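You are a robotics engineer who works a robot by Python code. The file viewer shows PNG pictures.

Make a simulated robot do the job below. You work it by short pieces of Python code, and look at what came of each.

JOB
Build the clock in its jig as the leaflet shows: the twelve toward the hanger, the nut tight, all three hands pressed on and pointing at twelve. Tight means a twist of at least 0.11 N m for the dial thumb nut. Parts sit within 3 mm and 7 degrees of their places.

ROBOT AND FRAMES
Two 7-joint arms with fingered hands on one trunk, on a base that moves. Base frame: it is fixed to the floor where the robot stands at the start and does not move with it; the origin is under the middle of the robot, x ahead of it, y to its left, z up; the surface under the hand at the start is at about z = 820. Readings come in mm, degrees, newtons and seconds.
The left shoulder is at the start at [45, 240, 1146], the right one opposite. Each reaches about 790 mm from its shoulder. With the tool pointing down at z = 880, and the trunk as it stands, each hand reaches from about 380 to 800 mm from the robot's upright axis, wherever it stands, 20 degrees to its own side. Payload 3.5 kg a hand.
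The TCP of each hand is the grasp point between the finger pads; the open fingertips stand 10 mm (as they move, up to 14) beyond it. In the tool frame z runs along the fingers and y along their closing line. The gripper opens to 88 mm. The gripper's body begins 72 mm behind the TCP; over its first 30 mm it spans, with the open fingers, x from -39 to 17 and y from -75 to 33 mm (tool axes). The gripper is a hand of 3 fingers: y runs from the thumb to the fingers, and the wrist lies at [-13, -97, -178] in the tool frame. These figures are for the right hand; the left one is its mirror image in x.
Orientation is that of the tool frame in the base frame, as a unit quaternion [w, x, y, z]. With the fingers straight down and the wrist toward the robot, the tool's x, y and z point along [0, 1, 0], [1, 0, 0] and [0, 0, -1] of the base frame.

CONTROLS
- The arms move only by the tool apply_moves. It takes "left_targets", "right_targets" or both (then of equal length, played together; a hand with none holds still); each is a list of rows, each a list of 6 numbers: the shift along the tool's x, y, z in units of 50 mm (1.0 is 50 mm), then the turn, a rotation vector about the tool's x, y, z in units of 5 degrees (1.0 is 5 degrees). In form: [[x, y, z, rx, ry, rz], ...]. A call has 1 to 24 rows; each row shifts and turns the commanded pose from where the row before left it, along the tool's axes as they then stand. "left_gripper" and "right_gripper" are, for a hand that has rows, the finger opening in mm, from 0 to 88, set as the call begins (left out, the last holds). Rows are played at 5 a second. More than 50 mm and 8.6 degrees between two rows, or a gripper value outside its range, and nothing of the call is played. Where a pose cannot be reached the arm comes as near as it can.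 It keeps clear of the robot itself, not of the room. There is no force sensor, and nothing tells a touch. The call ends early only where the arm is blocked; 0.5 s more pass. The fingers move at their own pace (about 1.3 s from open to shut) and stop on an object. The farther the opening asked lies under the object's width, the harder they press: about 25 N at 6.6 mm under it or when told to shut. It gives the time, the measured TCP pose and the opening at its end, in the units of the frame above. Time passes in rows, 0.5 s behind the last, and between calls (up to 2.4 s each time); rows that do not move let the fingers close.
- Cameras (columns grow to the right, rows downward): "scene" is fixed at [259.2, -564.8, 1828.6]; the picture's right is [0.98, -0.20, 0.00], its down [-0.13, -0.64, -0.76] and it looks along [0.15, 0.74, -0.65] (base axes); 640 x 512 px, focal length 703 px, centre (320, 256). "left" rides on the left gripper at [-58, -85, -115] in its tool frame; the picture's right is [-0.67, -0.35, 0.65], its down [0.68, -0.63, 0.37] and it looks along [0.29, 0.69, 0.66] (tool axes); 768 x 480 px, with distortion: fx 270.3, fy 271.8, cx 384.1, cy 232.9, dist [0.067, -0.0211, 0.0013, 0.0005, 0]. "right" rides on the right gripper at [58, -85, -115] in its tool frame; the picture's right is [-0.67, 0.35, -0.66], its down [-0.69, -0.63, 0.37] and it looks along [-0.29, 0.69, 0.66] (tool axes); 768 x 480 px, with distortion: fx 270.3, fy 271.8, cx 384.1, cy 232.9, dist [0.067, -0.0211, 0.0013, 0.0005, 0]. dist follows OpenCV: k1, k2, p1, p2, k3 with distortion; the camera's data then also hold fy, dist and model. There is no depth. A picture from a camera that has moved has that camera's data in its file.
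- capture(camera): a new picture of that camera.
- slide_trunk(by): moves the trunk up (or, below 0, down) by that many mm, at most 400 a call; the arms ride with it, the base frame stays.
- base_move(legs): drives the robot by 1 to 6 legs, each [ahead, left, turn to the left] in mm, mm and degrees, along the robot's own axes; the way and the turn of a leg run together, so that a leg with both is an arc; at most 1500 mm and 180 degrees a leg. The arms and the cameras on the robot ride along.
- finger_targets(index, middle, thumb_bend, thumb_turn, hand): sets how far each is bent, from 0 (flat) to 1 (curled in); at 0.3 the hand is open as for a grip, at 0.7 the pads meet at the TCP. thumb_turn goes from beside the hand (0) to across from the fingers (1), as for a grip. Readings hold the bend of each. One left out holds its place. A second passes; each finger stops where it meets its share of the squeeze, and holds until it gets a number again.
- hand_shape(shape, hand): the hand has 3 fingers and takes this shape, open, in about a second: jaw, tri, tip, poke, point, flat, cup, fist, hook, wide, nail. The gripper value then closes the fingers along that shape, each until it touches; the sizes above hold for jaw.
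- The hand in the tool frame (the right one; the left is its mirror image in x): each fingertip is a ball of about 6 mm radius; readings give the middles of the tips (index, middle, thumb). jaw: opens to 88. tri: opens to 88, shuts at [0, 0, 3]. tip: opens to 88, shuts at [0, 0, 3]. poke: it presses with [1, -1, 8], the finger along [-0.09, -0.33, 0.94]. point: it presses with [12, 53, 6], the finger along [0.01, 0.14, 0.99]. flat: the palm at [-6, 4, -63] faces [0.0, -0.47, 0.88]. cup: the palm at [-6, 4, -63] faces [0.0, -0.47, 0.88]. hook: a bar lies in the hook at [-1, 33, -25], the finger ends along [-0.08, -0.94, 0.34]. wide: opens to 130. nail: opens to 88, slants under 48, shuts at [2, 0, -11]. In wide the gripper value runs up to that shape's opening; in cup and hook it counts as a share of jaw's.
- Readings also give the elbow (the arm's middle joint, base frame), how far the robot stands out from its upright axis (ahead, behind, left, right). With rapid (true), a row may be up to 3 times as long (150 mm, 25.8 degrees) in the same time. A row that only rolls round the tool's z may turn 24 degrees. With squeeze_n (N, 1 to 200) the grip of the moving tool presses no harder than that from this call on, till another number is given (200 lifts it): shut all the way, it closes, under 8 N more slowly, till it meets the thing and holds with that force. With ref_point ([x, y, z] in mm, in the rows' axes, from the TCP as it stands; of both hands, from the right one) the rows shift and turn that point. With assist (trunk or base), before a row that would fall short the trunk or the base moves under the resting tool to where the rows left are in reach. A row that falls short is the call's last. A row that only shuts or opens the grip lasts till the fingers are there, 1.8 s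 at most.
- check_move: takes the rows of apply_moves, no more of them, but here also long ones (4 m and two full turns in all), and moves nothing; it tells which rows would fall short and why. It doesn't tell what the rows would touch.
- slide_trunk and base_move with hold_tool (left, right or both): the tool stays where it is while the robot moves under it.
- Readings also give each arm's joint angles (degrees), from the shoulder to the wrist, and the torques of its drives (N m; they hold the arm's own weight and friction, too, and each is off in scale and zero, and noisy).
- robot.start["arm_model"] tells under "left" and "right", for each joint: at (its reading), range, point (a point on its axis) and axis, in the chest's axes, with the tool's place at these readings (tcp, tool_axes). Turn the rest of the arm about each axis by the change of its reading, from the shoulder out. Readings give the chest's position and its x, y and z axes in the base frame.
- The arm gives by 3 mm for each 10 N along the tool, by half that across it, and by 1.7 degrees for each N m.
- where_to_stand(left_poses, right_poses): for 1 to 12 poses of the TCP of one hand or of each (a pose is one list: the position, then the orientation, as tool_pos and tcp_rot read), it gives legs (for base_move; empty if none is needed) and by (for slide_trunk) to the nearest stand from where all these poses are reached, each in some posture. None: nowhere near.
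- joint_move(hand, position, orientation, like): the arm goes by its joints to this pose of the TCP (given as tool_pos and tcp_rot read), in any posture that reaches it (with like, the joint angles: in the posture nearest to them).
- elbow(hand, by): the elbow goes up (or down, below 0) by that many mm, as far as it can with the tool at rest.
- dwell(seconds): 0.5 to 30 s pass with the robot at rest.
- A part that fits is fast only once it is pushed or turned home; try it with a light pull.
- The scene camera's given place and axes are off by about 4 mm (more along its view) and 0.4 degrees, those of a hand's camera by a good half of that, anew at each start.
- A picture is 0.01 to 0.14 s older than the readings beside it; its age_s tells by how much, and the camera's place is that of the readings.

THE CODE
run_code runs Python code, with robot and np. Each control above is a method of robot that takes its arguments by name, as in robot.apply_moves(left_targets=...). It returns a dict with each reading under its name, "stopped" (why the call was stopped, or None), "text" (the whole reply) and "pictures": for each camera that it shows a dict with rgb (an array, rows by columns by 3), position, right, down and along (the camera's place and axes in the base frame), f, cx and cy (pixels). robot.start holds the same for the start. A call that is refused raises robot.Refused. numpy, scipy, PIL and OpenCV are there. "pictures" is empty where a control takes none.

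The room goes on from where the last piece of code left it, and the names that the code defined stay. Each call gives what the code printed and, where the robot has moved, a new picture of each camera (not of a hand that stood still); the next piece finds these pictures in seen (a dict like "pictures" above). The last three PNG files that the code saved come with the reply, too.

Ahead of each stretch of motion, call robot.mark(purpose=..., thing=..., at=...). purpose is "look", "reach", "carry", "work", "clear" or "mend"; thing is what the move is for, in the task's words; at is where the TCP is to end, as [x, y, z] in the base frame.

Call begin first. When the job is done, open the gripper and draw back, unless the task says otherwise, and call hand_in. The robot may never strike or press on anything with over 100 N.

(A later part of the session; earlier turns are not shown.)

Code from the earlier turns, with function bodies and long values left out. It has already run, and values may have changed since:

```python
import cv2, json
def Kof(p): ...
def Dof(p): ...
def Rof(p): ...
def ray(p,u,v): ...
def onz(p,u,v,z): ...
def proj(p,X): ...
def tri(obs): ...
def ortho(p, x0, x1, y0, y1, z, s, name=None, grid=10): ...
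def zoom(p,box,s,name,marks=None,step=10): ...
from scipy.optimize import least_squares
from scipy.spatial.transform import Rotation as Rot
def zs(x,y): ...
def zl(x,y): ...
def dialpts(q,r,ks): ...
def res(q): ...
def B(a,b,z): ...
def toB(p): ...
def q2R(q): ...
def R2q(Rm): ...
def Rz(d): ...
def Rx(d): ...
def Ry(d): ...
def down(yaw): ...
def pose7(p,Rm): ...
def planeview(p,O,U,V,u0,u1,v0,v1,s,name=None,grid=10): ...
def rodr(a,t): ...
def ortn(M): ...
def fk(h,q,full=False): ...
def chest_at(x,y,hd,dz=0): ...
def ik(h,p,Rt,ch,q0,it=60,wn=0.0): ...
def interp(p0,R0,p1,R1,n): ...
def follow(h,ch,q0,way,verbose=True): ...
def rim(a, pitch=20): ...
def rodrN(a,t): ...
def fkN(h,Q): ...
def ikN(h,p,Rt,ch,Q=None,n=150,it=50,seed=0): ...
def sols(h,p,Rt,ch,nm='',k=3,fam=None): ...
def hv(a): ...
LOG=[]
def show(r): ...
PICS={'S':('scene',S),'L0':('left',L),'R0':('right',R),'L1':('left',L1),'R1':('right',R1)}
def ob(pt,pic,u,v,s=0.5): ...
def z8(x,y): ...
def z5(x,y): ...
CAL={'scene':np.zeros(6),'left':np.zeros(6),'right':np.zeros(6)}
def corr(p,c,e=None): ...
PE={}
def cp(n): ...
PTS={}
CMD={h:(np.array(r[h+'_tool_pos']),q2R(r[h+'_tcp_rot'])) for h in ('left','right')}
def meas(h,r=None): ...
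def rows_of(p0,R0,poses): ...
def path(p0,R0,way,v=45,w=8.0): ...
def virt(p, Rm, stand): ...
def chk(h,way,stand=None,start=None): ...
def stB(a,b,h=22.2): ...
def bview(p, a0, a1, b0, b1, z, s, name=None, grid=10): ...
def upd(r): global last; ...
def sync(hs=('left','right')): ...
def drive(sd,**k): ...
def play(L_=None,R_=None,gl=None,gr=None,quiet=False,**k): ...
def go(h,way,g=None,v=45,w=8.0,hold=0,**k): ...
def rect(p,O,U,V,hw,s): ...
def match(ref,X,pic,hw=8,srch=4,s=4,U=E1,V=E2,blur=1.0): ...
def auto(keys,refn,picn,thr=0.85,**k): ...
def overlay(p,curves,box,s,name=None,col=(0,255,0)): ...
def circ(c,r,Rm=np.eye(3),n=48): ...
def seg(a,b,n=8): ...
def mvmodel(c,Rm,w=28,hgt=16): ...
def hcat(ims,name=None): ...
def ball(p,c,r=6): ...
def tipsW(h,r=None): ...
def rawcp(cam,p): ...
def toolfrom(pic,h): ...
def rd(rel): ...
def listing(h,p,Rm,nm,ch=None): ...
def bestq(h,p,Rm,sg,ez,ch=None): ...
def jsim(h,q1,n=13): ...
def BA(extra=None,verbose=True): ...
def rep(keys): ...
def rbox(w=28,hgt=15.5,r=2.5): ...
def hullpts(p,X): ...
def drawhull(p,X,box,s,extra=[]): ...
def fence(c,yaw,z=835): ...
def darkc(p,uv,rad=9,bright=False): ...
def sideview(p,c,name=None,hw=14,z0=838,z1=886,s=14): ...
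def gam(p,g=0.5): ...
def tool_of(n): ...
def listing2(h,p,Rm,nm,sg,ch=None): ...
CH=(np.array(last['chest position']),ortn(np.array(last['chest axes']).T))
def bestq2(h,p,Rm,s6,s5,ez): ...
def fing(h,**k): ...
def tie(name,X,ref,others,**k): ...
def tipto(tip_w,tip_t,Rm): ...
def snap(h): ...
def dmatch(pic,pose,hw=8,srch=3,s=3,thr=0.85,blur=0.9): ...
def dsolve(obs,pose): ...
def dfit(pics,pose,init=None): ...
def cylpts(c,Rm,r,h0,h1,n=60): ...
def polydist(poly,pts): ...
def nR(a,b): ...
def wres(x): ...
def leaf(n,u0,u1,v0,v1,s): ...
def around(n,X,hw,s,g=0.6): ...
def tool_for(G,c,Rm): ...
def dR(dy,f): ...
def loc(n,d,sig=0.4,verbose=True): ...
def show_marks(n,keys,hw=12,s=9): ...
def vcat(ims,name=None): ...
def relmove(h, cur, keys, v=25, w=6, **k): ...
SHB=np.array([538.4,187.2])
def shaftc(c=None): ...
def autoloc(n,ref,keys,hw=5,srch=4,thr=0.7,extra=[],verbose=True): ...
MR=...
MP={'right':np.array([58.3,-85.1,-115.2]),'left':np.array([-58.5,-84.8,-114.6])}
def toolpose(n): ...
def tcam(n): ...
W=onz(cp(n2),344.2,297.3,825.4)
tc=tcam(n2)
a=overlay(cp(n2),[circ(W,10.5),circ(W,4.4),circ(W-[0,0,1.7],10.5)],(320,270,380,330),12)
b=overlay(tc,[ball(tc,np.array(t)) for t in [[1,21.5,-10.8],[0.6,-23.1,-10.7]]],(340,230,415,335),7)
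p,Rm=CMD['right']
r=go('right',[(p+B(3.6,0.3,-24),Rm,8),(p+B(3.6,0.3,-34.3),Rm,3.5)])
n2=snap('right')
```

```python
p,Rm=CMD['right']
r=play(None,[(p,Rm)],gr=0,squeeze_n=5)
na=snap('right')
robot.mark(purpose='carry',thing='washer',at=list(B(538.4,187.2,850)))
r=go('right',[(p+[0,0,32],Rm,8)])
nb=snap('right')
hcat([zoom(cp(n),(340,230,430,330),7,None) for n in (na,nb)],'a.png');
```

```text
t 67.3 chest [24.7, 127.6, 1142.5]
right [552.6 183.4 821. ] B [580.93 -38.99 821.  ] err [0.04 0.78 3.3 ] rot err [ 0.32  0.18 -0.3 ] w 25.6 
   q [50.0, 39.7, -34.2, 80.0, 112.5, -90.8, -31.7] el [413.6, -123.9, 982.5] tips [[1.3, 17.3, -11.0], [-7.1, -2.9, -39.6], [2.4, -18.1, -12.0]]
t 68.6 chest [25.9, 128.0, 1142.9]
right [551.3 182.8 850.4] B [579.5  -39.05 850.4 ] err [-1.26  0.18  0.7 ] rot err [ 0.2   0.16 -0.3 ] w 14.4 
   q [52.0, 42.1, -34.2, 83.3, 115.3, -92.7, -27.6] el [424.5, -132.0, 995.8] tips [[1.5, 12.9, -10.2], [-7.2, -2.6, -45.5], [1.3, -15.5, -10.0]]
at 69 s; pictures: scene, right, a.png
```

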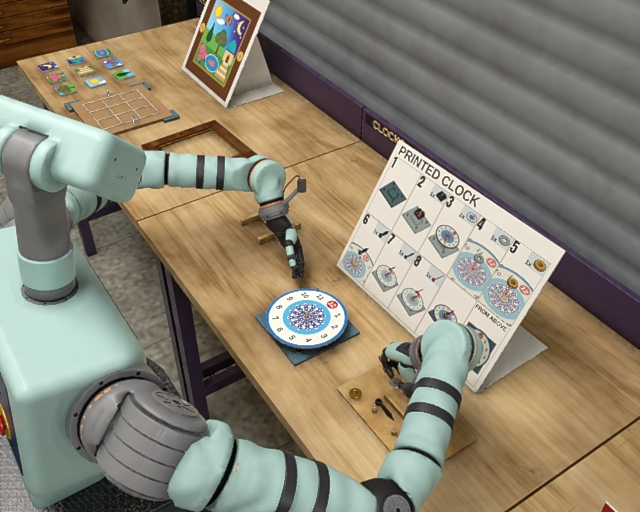

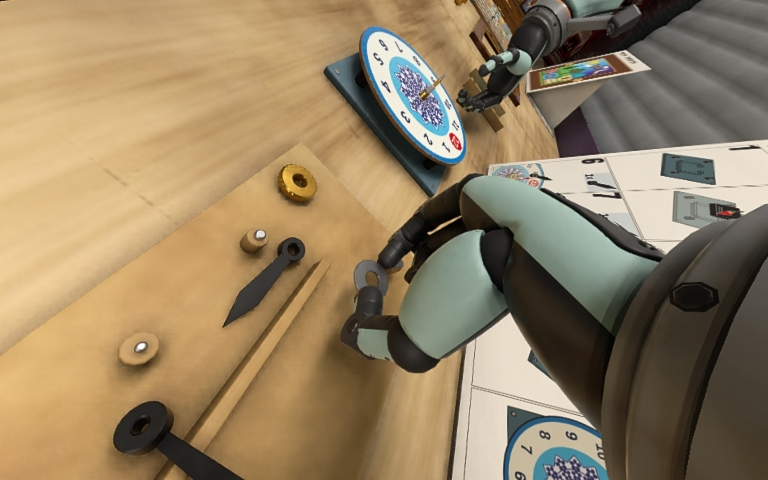

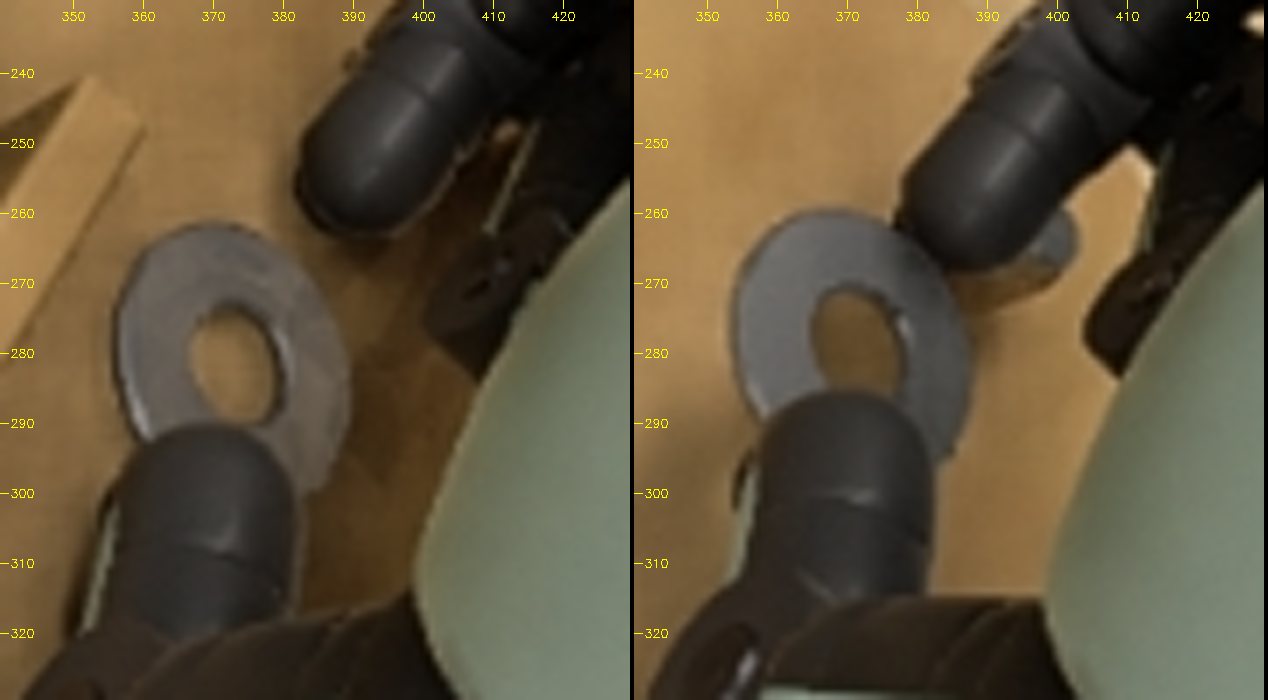

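```python
def edgepts(p,curve,sr=2.5,sign=0,minmag=4,ch=None):
    # sub-pixel edge points near a projected curve
    g=p['rgb'].astype(np.float32);uv=proj(p,curve);t=np.gradient(uv,axis=0);nn=np.c_[t[:,1],-t[:,0]];nn/=np.linalg.norm(nn,axis=1,keepdims=True)
    s=np.arange(-sr,sr+.01,.25);P=(uv[:,None]+nn[:,None]*s[None,:,None]).astype(np.float32)
    v=cv2.remap(g,P[...,0],P[...,1],cv2.INTER_CUBIC);dv=np.linalg.norm(v[:,4:]-v[:,:-4],axis=2);i=dv.argmax(1)
    ok=(dv.max(1)>minmag)&(i>0)&(i<dv.shape[1]-1);return (uv+nn*s[2:-2][i][:,None]),ok
tc=tcam(nb)
pts_o=[(367.5,259.3),(360,262),(354.7,269),(353.5,277),(355,285),(358,290.5),(374,260.8),(387.6,280),(387.7,288),(385.5,295)]
pts_i=[(370,270.2),(365.7,273),(364.7,278),(366,283.5),(376,272.5),(378.7,279),(378.7,286)]
def wr(x):
    Rm=Rx(x[3])@Ry(x[4]);c=x[:3]
    return np.r_[polydist(hullpts(tc,cylpts(c,Rm,10.9,0,1.6)),pts_o),polydist(hullpts(tc,circ(c,4.75,Rm)),pts_i),(x[2]+4.3)/1.0,x[3]/5,x[4]/5]
s=least_squares(wr,[1,-1,-4,0,0],diff_step=1e-4,x_scale=[1,1,1,3,3]);print(s.x,np.std(s.fun))
print('on tray',onz(cp(nb),*[371.6,279.3],0)*0,toolpose('R17')[1].T@(W-toolpose('R17')[0]))
GW=s.x[:3]
sync(['right']);Rw=rd(90)
tg=B(*SHB,888)-Rw@GW
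r=go('right',[(B(572,0,880),Rw,18),(B(548,120,895),Rw,32),(tg,Rw,18)],hold=1)
nL=snap('left');n2=snap('right')
```

```text
[ 1.41 -0.56 -4.53  0.81 -2.2 ] 0.3437319959380561
on tray [0. 0. 0.] [ 0.6 -1.3 -3.8]
t 71.4 chest [26.4, 128.7, 1142.8]
right [429.2 377.9 883.9] B [540.17 187.72 883.9 ] err [0.34 0.1  0.43] rot err [-0.02  0.11  0.17] w 14.0 
   q [66.7, 19.1, -47.1, 81.9, 98.5, -85.3, -4.2] el [422.5, 14.1, 1007.3] tips [[1.5, 12.2, -10.5], [-7.6, -2.0, -48.0], [1.3, -15.5, -10.0]]
at 71 s; pictures: scene, right
```

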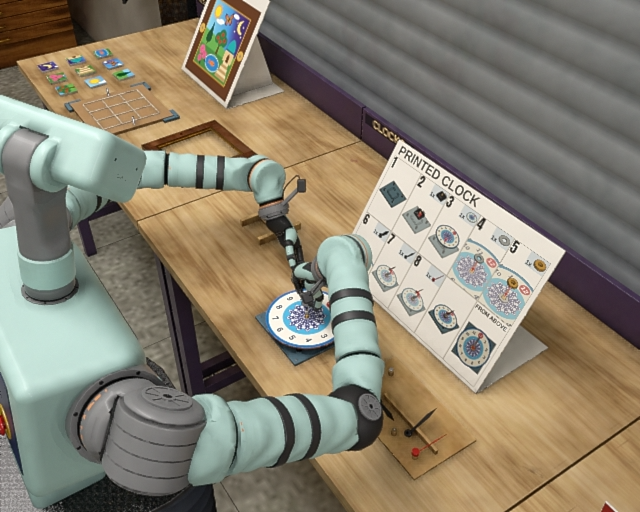

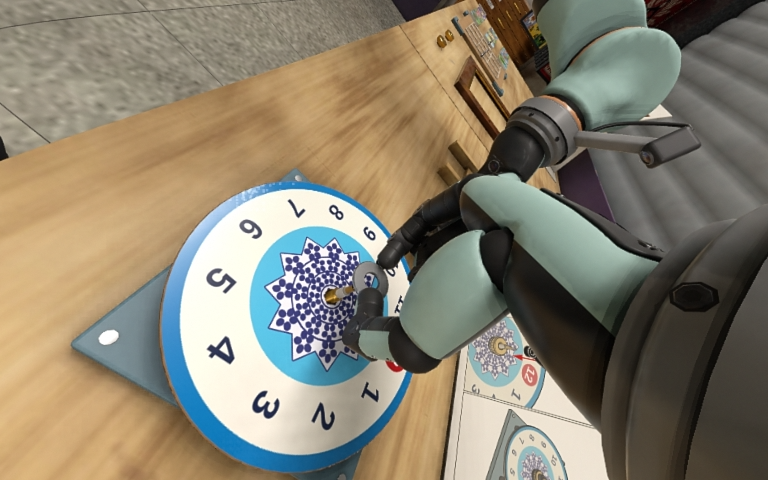

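```python
DC=(B(538.4,187.2,847.5),Rz(22.5))
def dcam(n,verbose=False):
    p=cp(n);pose=DC
    for sr in (5,2,1.5):
        ms=dmatch(p,pose,srch=sr,s=4 if sr<2 else 3,thr=0.8);pose,e=dsolve([(p,ms)],pose)
    A=DC[1]@pose[1].T;q=dict(p);q['position']=DC[0]+A@(p['position']-pose[0]);q['right'],q['down'],q['along']=Rof(p)@A.T
    print(n,'dial seen at',toB(pose[0]),'twelve %.2f'%(np.degrees(np.arctan2(pose[1][1,0],pose[1][0,0]))-22),'tilt',np.degrees(toB(pose[1][:,2])[:2]),'n',len(ms),'rms %.2f'%e)
    return q
def toolof(q,h):
    p=corr(q,-CAL[h]);Rt=Rof(p).T@MR[h];return p['position']-Rt@MP[h],Rt
def box_at(p,X,hw,hh=None):
    uv=proj(p,X)[0];hh=hh or hw;return (max(0,int(uv[0]-hw)),max(0,int(uv[1]-hh)),min(768,int(uv[0]+hw)),min(480,int(uv[1]+hh)))
cl,cr=dcam(nL),dcam(n2)
pt,Rt=toolof(cr,'right');Wc=pt+Rt@GW;print('washer',toB(Wc))
cur=shaftc()+[circ(Wc,10.9),circ(Wc,4.75)]
hcat([overlay(gam(cl,.7),cur,box_at(cl,B(*SHB,872),38),9),overlay(gam(cr,.7),cur,box_at(cr,B(*SHB,872),38),9)],'a.png');
```

```text
L22 dial seen at [535.86 186.07 848.79] twelve 0.36 tilt [ 0.08 -0.16] n 22 rms 0.15
R20 dial seen at [538.11 185.26 848.42] twelve 0.55 tilt [0.27 0.03] n 19 rms 0.12
washer [538.73 188.66 886.39]
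at 71 s; pictures: a.png
```

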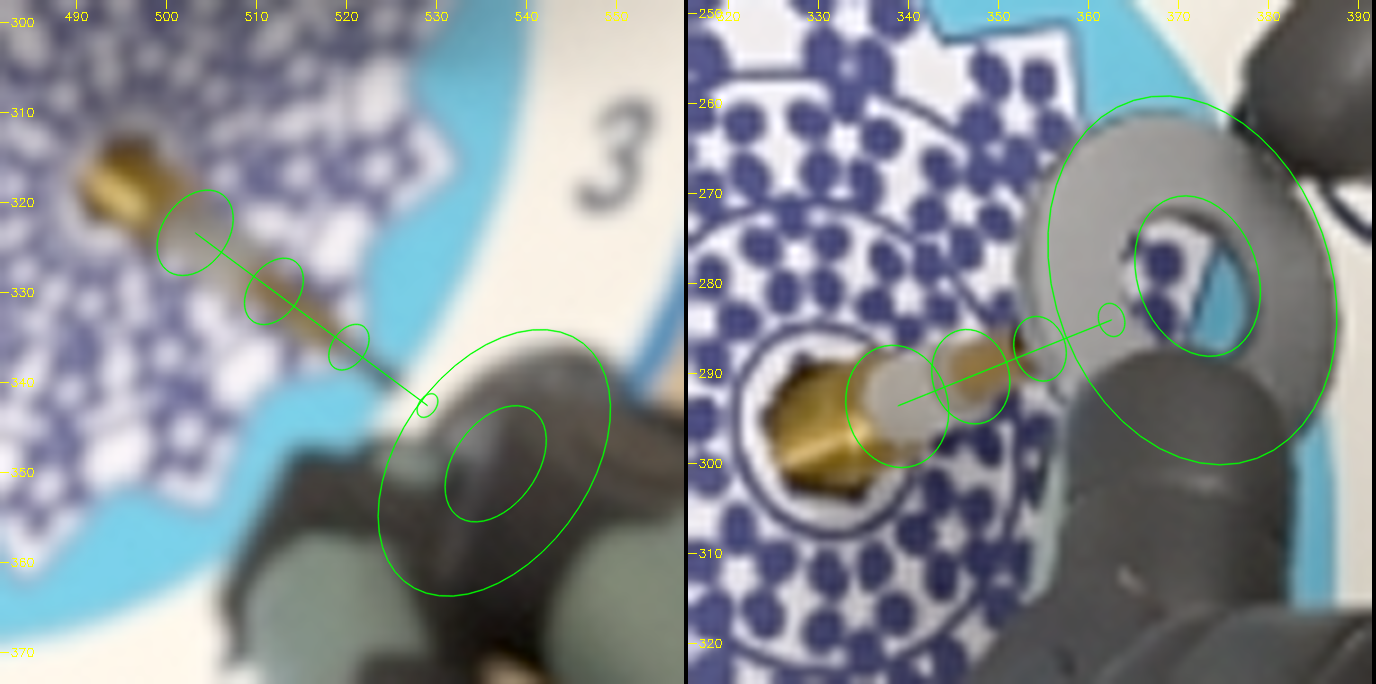

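```python
GW=np.array([1.1,-1.4,-3.7])
p,Rm=CMD['right']
r=go('right',[(p+B(-0.6,-0.6,-6),Rm,6),(p+B(-0.6,-0.6,-24.5),Rm,6.5)])
nL=snap('left');n2=snap('right')
cl,cr=dcam(nL),dcam(n2)
pt,Rt=toolof(cr,'right');Wc=pt+Rt@GW;print('washer',toB(Wc))
cur=shaftc()+[circ(Wc,10.9),circ(Wc,4.75)]
hcat([overlay(gam(cl,.7),cur,box_at(cl,B(*SHB,862),38),9),overlay(gam(cr,.7),cur,box_at(cr,B(*SHB,862),38),9)],'a.png');
```

```text
t 73.1 chest [26.3, 128.9, 1142.8]
right [429.6 376.7 859.4] B [540.09 186.46 859.4 ] err [ 1.07 -0.32  0.43] rot err [-0.02  0.11  0.17] w 13.9 
   q [64.5, 18.0, -47.7, 80.1, 96.2, -83.1, -7.3] el [416.1, 12.4, 993.8] tips [[1.5, 12.2, -10.5], [-7.6, -2.0, -48.0], [1.1, -15.4, -11.0]]
L23 dial seen at [537.46 186.95 848.99] twelve 0.26 tilt [ 0.15 -0.22] n 10 rms 0.14
R21 dial seen at [538.37 185.3  848.72] twelve 0.60 tilt [0.34 0.09] n 15 rms 0.15
washer [539.24 187.96 860.96]
at 73 s; pictures: scene, right, a.png
```

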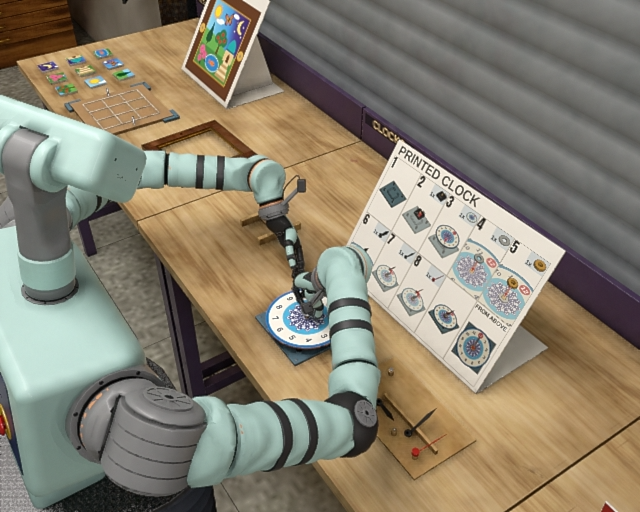

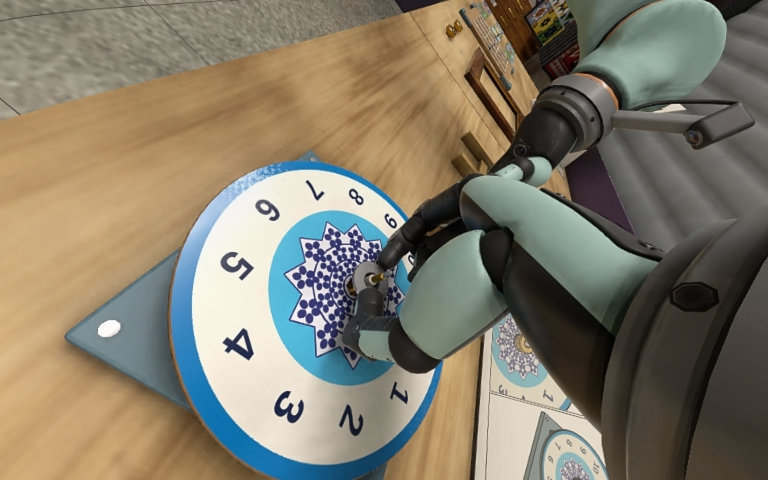

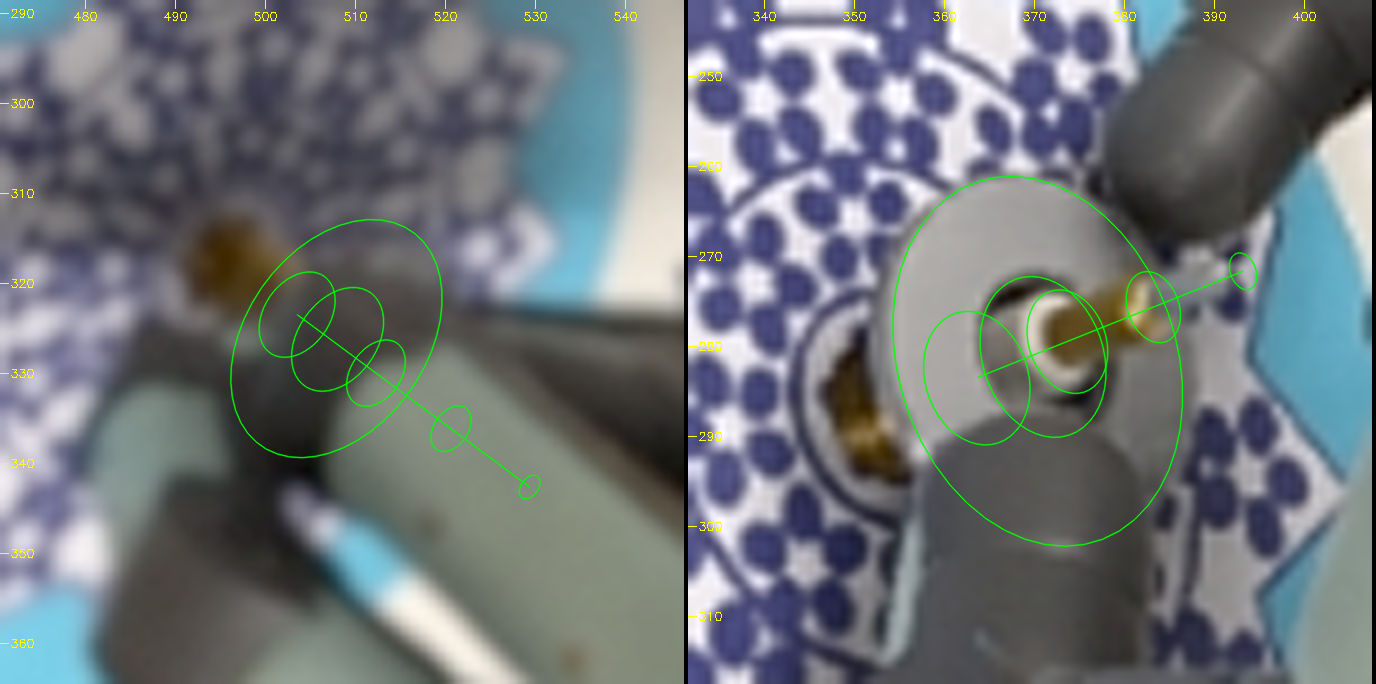

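```python
def shaftc(c=None):
    c=SHB if c is None else c
    return [circ(B(*c,z),r_) for z,r_ in [(878,1),(870.7,2),(863.2,3),(854.7,4)]]+[seg(B(*c,854.7),B(*c,878))]
p,Rm=CMD['right']
r=go('right',[(p+B(-0.8,-0.7,-2.5),Rm),(p+B(-0.8,-0.7,-9.5),Rm,3.5)])
n2=snap('right');cr=dcam(n2);pt,Rt=toolof(cr,'right');Wc=pt+Rt@GW;print('washer',toB(Wc))
a=overlay(gam(cr,.7),shaftc()+[circ(Wc,10.9),circ(Wc,4.75)],box_at(cr,B(*SHB,858),38),9,'a.png')
```

```text
t 74.0 chest [24.5, 128.6, 1143.9]
right [429.9 376.7 851.4] B [540.36 186.34 851.4 ] err [1.85 0.63 1.93] rot err [0.11 0.02 0.17] w 14.3 
   q [63.7, 18.0, -47.8, 79.9, 95.5, -82.4, -8.2] el [411.5, 10.6, 988.9] tips [[1.5, 12.2, -10.5], [-7.6, -2.0, -48.0], [1.1, -15.4, -11.0]]
R22 dial seen at [537.56 183.95 849.77] twelve 0.55 tilt [0.25 0.13] n 14 rms 0.14
washer [538.54 187.14 854.41]
at 74 s; pictures: scene, right, a.png
```

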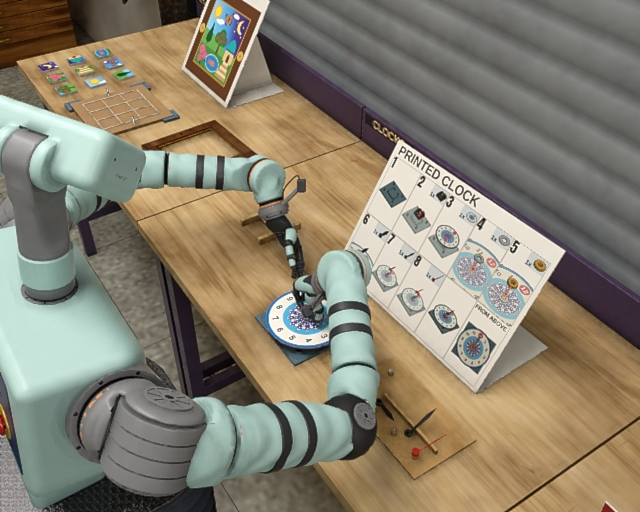

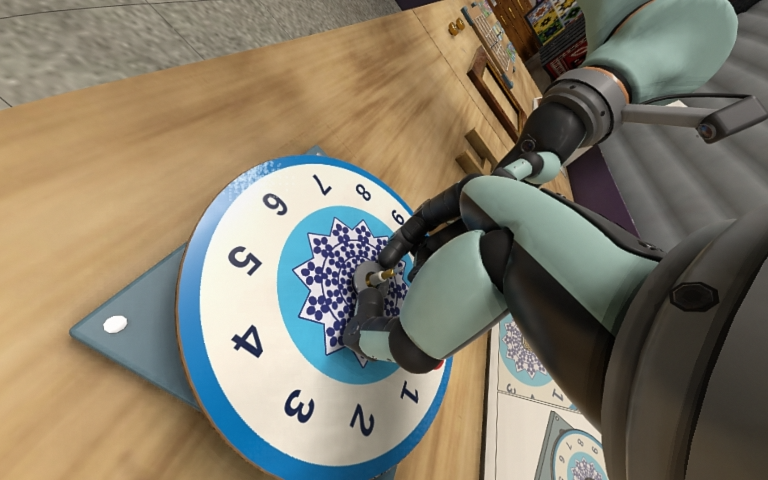

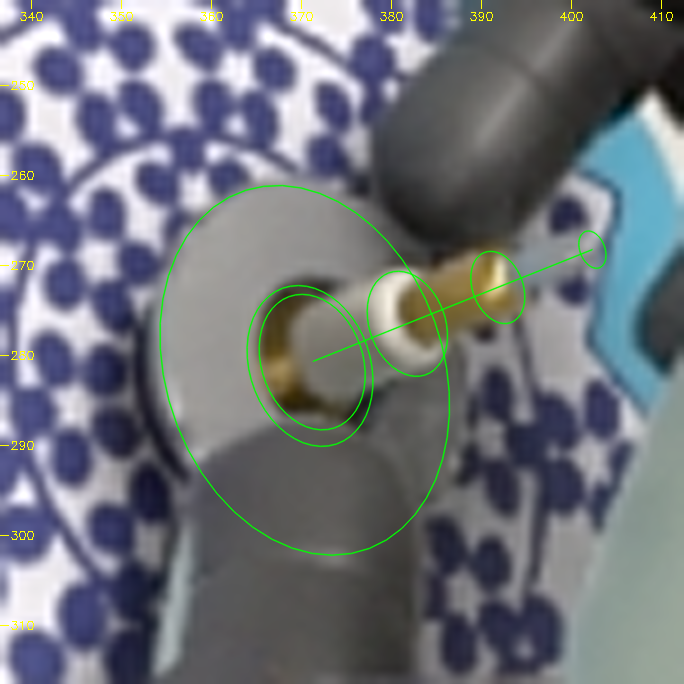

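```python
for rr in LOG[-4:]: print(rr['t'],rr['right_joint torques'],rr['chest position'])
def wrench(h,r,r0):
    q=np.array(r[h+'_joint angles']);p,Rm,pts,axs=fk(h,q,True);J=np.r_[np.cross(axs,p-pts).T/1000];dt=np.array(r[h+'_joint torques'])-np.array(r0[h+'_joint torques'])
    w=np.array([.3,.3,.3,.5,2,2,2]);F=np.linalg.lstsq(J.T*w[:,None],-dt*w,rcond=None)[0];return toB(CH[1]@F)
print('force on hand',wrench('right',LOG[-1],LOG[-2]))
nL=snap('left');cl=cp(nL)
s_=rawcp('scene',robot.capture(camera='scene')['pictures']['scene'])
hcat([zoom(gam(cl,.6),(450,270,600,400),5,None),zoom(gam(cr,.6),(340,220,460,350),5,None)],'a.png')
zoom(gam(s_,.6),(275,270,350,345),12,'b.png');
```

```text
68.6 [12.35, 5.56, 7.02, 1.73, 0.42, 0.11, 0.03] [25.9, 128.0, 1142.9]
71.4 [14.16, 1.51, 7.24, 2.45, 0.28, 0.13, 0.09] [26.4, 128.7, 1142.8]
73.1 [13.74, 1.35, 6.48, 2.82, 0.27, 0.17, 0.06] [26.3, 128.9, 1142.8]
74.0 [10.44, 1.48, 4.92, 1.18, 0.08, -0.46, 0.01] [24.5, 128.6, 1143.9]
force on hand [1.08 0.35 6.56]
at 74 s; pictures: a.png, b.png
```

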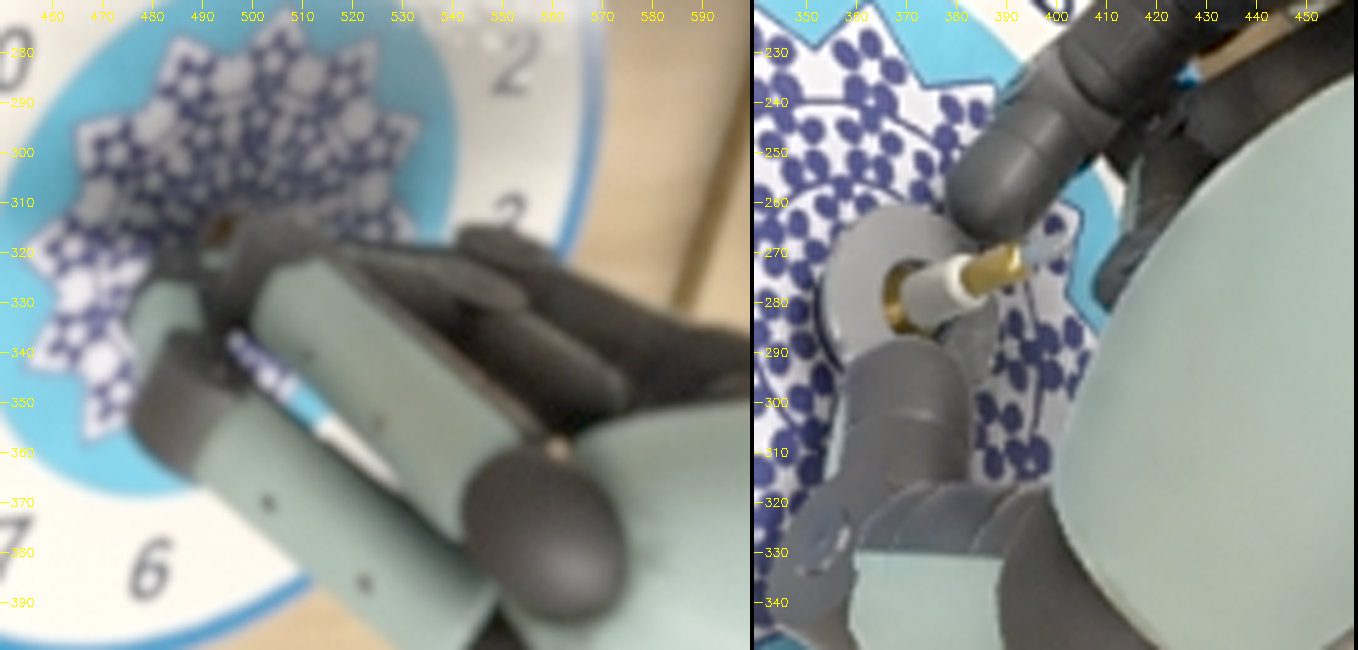

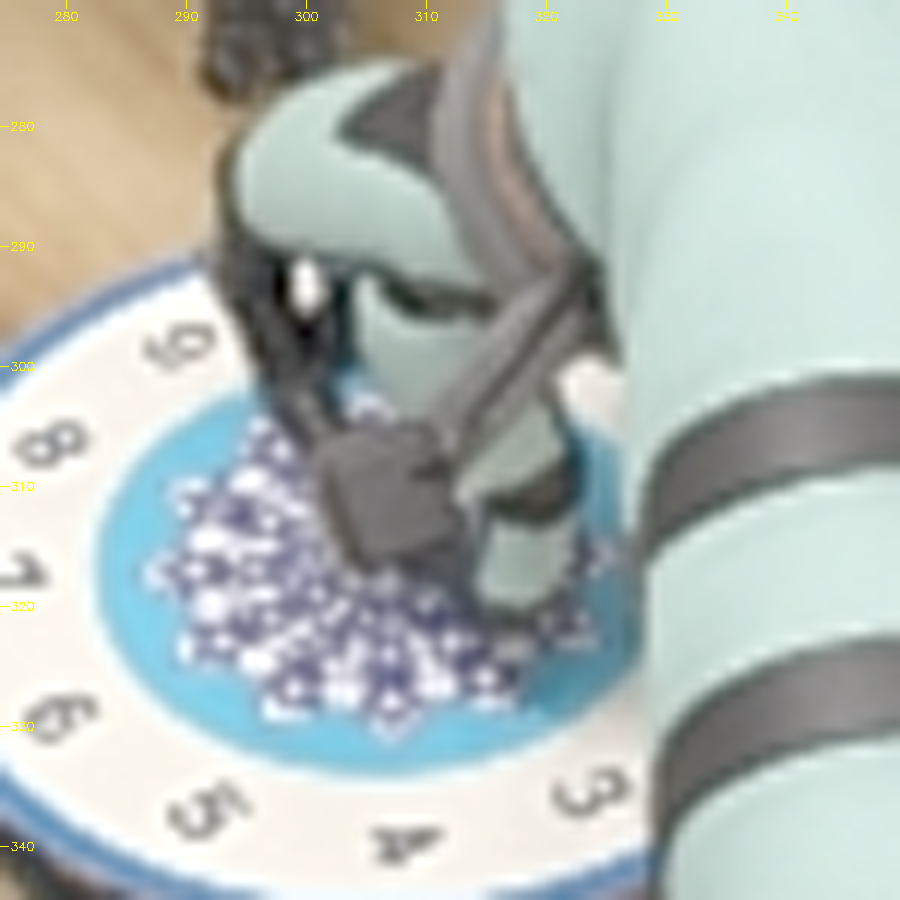

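```python
p,Rm=CMD['right']
r=go('right',[(p+B(0.4,0.6,1.5),Rm),(p+B(0.8,1.1,1.5),Rm),(p+B(0.8,1.1,0),Rm)],hold=1)
print('force on hand',wrench('right',LOG[-1],LOG[-3]))
n2=snap('right');cr=dcam(n2);pt,Rt=toolof(cr,'right');Wc=pt+Rt@GW;print('washer',toB(Wc))
a=overlay(gam(cr,.7),shaftc()+[circ(Wc,10.9),circ(Wc,4.75)],box_at(cr,B(*SHB,858),38),9,'a.png')
```

```text
t 74.9 chest [24.5, 128.7, 1143.8]
right [430.1 377.1 851. ] B [540.7  186.64 851.  ] err [ 1.72 -0.29  1.53] rot err [0.11 0.02 0.17] w 14.4 
   q [63.7, 17.9, -47.8, 79.7, 95.6, -82.4, -8.3] el [414.3, 12.7, 989.1] tips [[1.5, 12.2, -10.5], [-7.6, -2.0, -48.0], [1.1, -15.4, -11.0]]
force on hand [0.3  1.4  4.42]
R23 dial seen at [537.54 183.98 849.78] twelve 0.55 tilt [0.27 0.17] n 14 rms 0.15
washer [538.86 187.46 854.03]
at 75 s; pictures: scene, a.png
```

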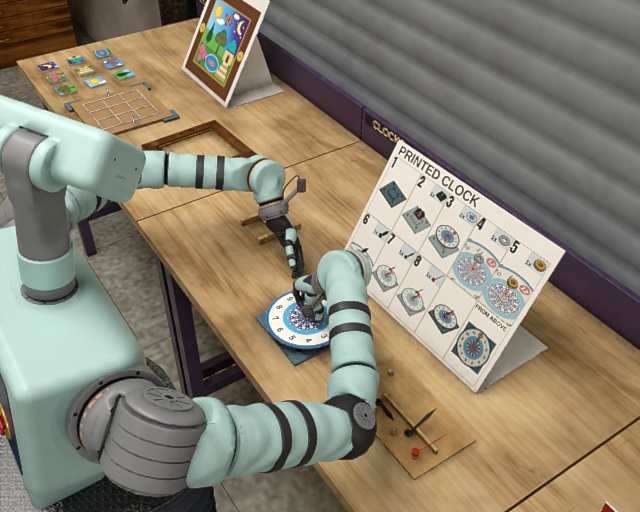

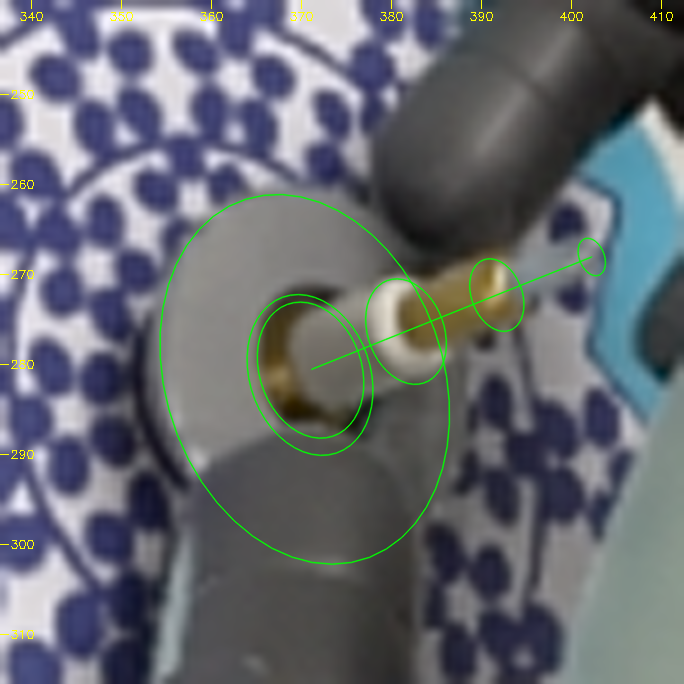

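```python
robot.mark(purpose='clear',thing='washer',at=list(B(539,186,892)))
p,Rm=CMD['right']
r=go('right',[(p+[0,0,2.5],Rm)],quiet=True)
r=go('right',[(p+[0,0,2.5],Rm)],g=34,hold=3)
r=go('right',[(p+[0,0,40],Rm,12)])
nL=snap('left');n2=snap('right');cl,cr=dcam(nL),dcam(n2)
cur=shaftc()+[circ(B(*SHB,849.1),10.9)]
hcat([overlay(gam(cl,.7),cur,box_at(cl,B(*SHB,858),38),9),overlay(gam(cr,.7),cur,box_at(cr,B(*SHB,858),38),9)],'a.png');
```

```text
t 77.3 chest [25.0, 128.6, 1143.8]
right [429.6 376.3 852.6] B [539.94 186.08 852.6 ] err [ 1.22 -1.09  0.63] rot err [-0.02  0.11  0.17] w 33.7 
   q [63.8, 18.0, -47.8, 79.8, 95.7, -82.5, -8.2] el [414.0, 12.5, 988.7] tips [[1.5, 24.5, -9.9], [-7.1, -3.0, -39.9], [1.2, -23.6, -10.9]]
t 78.5 chest [25.0, 128.6, 1143.8]
right [429.3 377.5 890.6] B [540.11 187.31 890.6 ] err [0.92 0.11 1.13] rot err [-0.02  0.11  0.17] w 33.7 
   q [67.5, 19.6, -47.2, 82.5, 99.2, -85.5, -3.3] el [428.7, 12.8, 1012.3] tips [[1.5, 24.5, -9.9], [-7.1, -3.0, -39.9], [1.2, -23.6, -10.9]]
L25 dial seen at [537.61 186.72 849.16] twelve 0.37 tilt [ 0.09 -0.19] n 25 rms 0.14
R24 dial seen at [538.33 184.3  848.06] twelve 0.60 tilt [ 0.2  -0.02] n 21 rms 0.11
at 79 s; pictures: scene, right, a.png
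```

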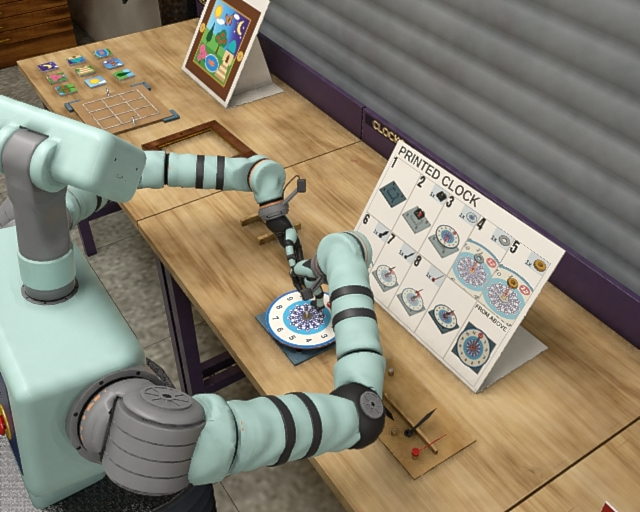

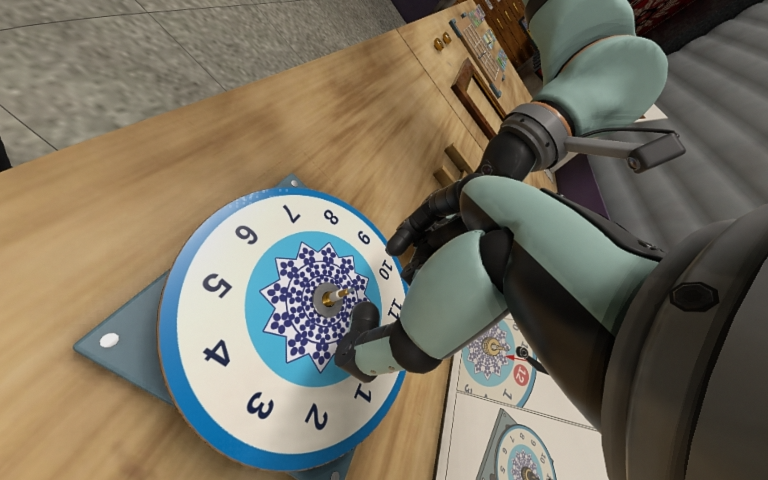

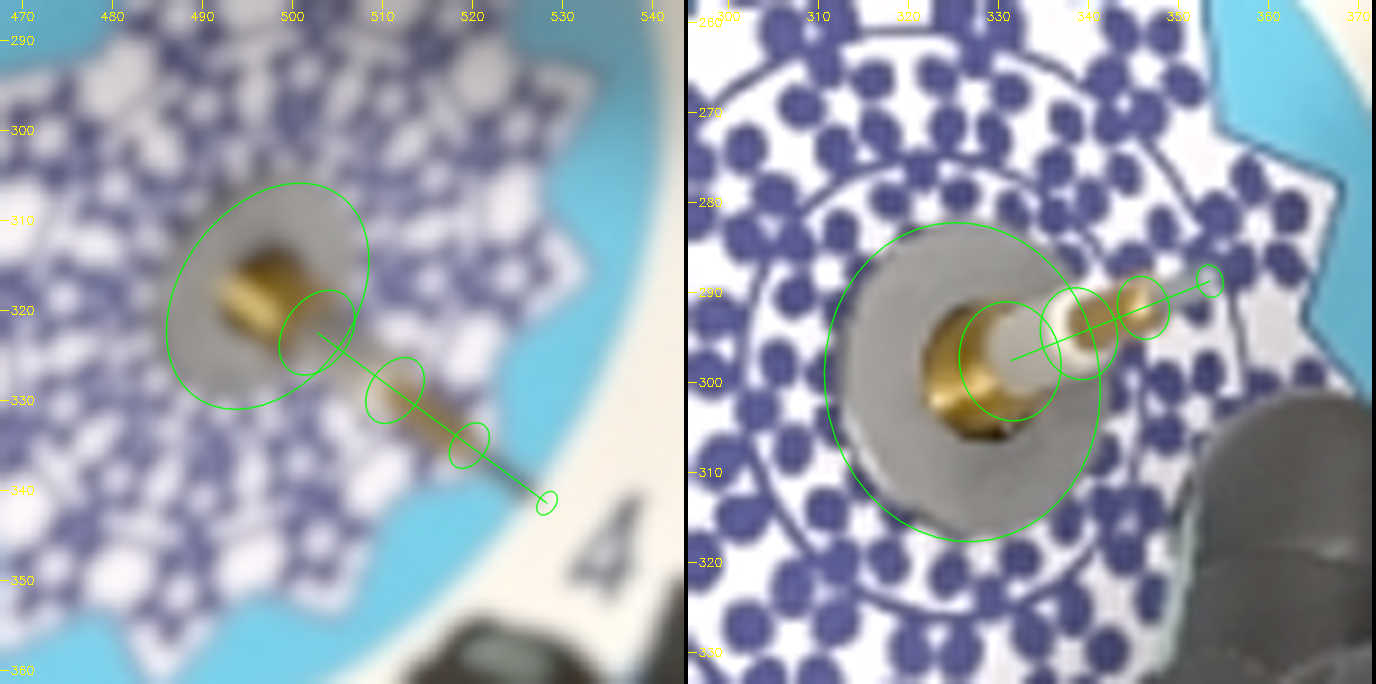

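```python
print([k for k in PICS if k[0]=='R'])
N0=PTS['nut'];Nb=toB(N0)
ims=[];
for n in ('R9','R15','R16','R17','R4','L20'):
    p=cp(n);ims.append(overlay(gam(p,.7),[circ(N0,12),circ(N0-[0,0,7],12),circ(N0,4.3)],box_at(p,N0,30),7))
vcat([hcat(ims[:3]),hcat(ims[3:])],'a.png')
ims=[around(n,N0,30,7,.7) for n in ('R9','R15','R16','R17','R4','L20')];vcat([hcat(ims[:3]),hcat(ims[3:])],'b.png');
```

```text
['R0', 'R1', 'R2', 'R3', 'R4', 'R5', 'R6', 'R7', 'R8', 'R9', 'R10', 'R11', 'R12', 'R13', 'R14', 'R15', 'R16', 'R17', 'R18', 'R19', 'R20', 'R21', 'R22', 'R23', 'R24']
at 79 s; pictures: a.png, b.png
```

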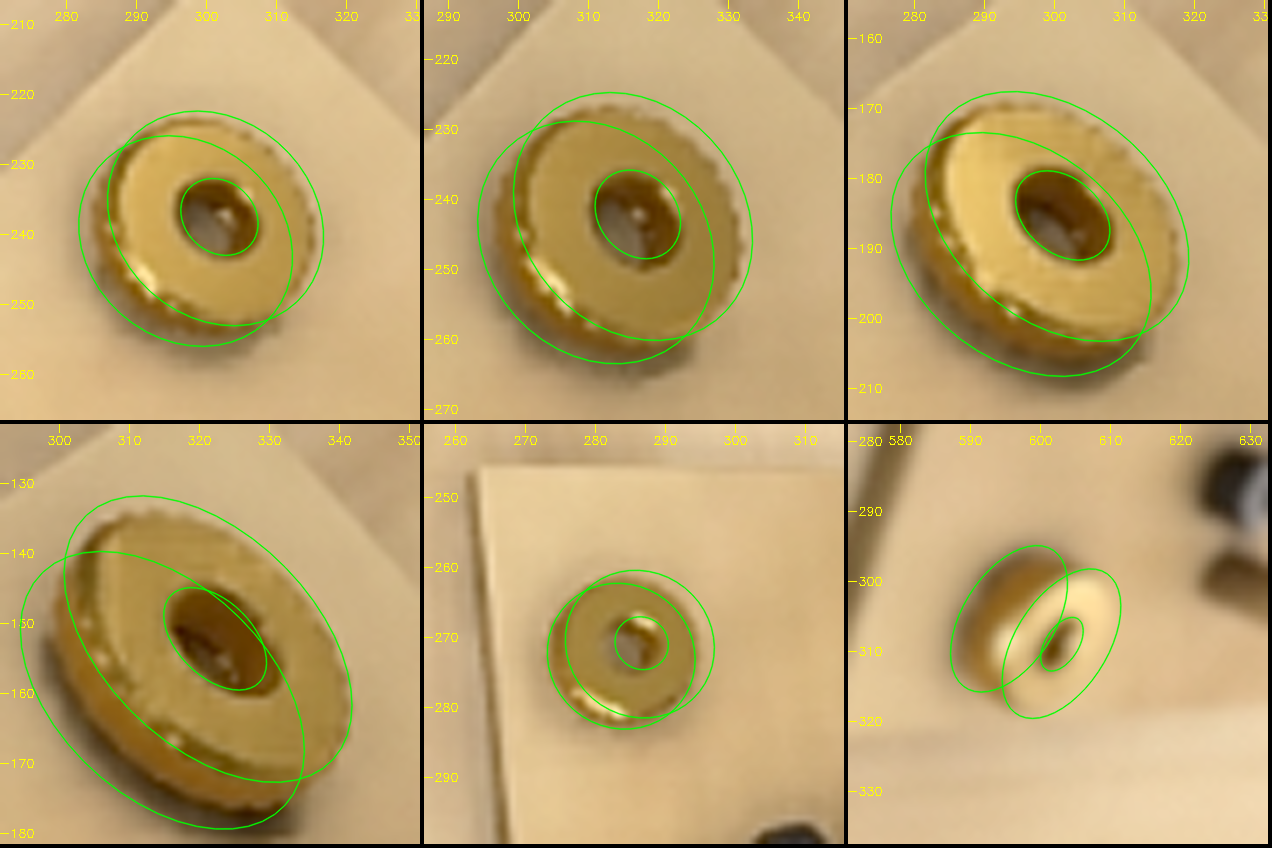

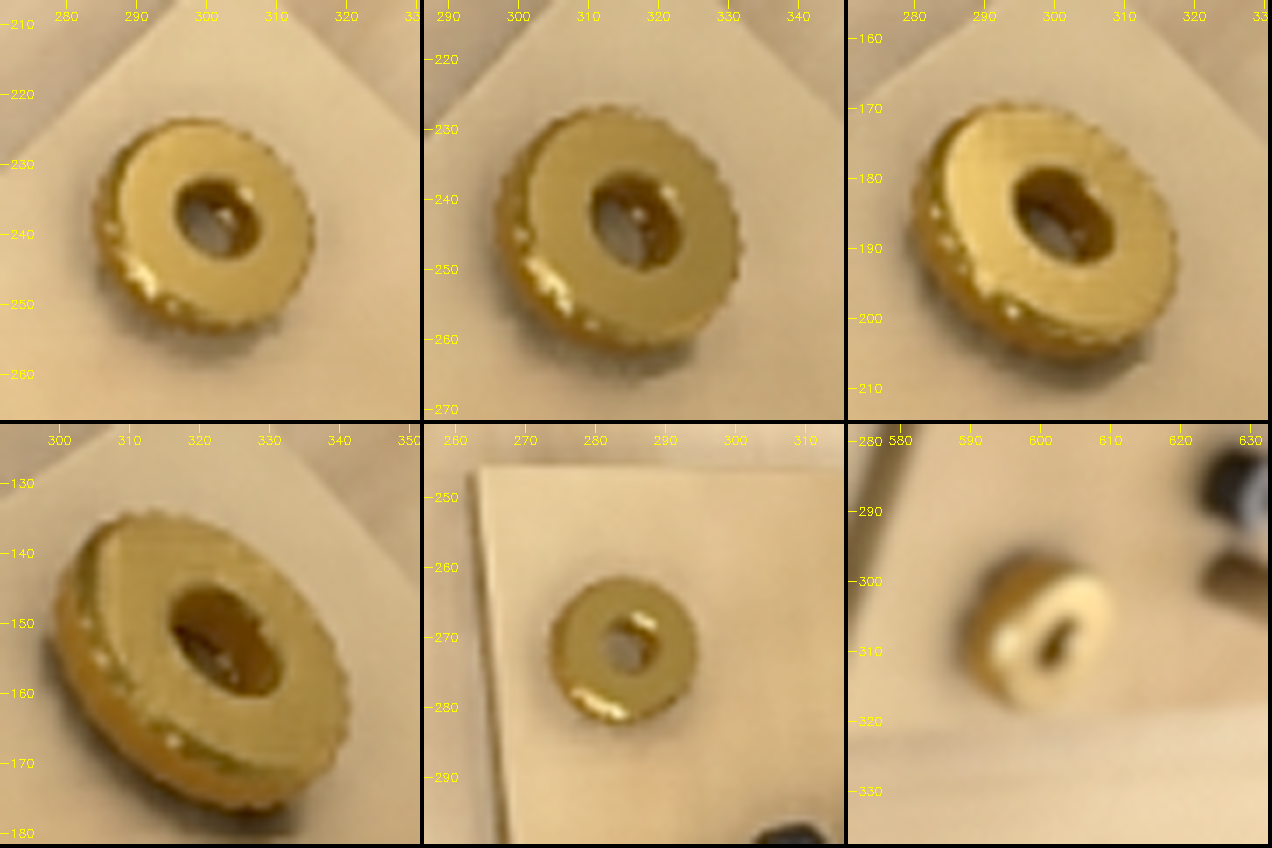

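```python
TRAY=825.5
robot.mark(purpose='reach',thing='dial thumb nut',at=list(B(516,-6,835)))
r=go('right',[(B(525,60,890),rd(98),35),(B(516,-6,868),rd(105),25)],quiet=True)
r=robot.hand_shape(shape='tri',hand='right');upd(r);print(r['right_fingertips'],r['right_bend'])
r=go('right',[(B(516,-6,852),rd(105),4)],g=38,squeeze_n=12,hold=1)
n2=snap('right');print(r['right_bend'])
tc=tcam(n2);overlay(tc,[ball(tc,np.array(t)) for t in r['right_fingertips']],(290,200,450,370),6,'a.png');
```

```text
[[6.4, 48.8, 3.6], [-7.3, 43.4, 4.0], [1.8, -48.9, 2.1]] [0.31, 0.36, 0.33, 0.97]
t 83.4 chest [24.9, 128.0, 1144.9]
right [480.4 189.7 852. ] B [516.46  -5.88 852.  ] err [0.38 0.29 0.  ] rot err [-0.22 -0.07  0.1 ] w 39.1 
   q [50.5, 42.3, -37.8, 94.4, 120.0, -98.0, -28.4] el [415.9, -136.8, 990.4] tips [[7.2, 25.5, 3.0], [-6.7, 23.6, 2.8], [-0.1, -26.8, 3.4]]
[0.53, 0.53, 0.52, 1.0]
at 83 s; pictures: scene, right, a.png
```

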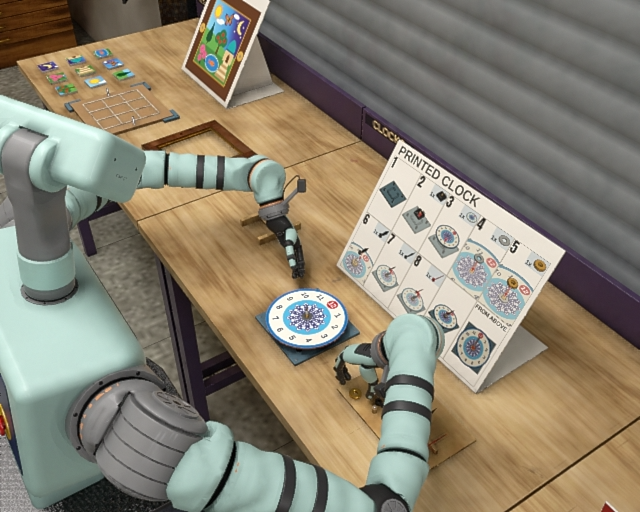

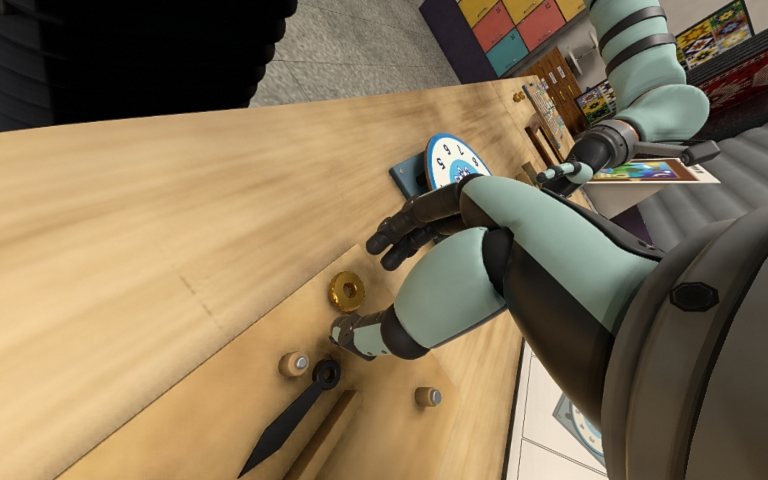

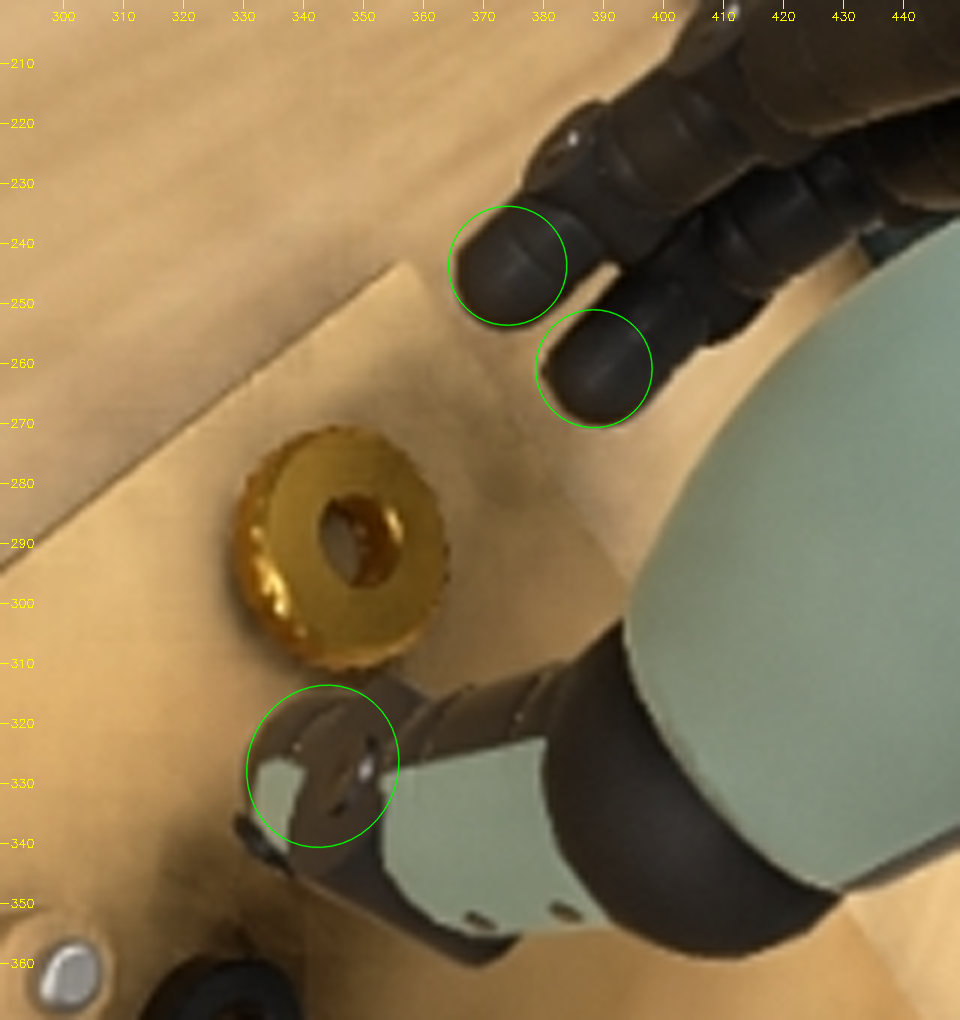

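```python
ks=['nut','peg hr','peg washer','hr hub','hr tip','peg min']
vcat([show_marks(n,ks,hw=11,s=9) for n in ('R25','R15','R16','R17','R19','R9')],'a.png');
```

```text
at 83 s; pictures: a.png
```

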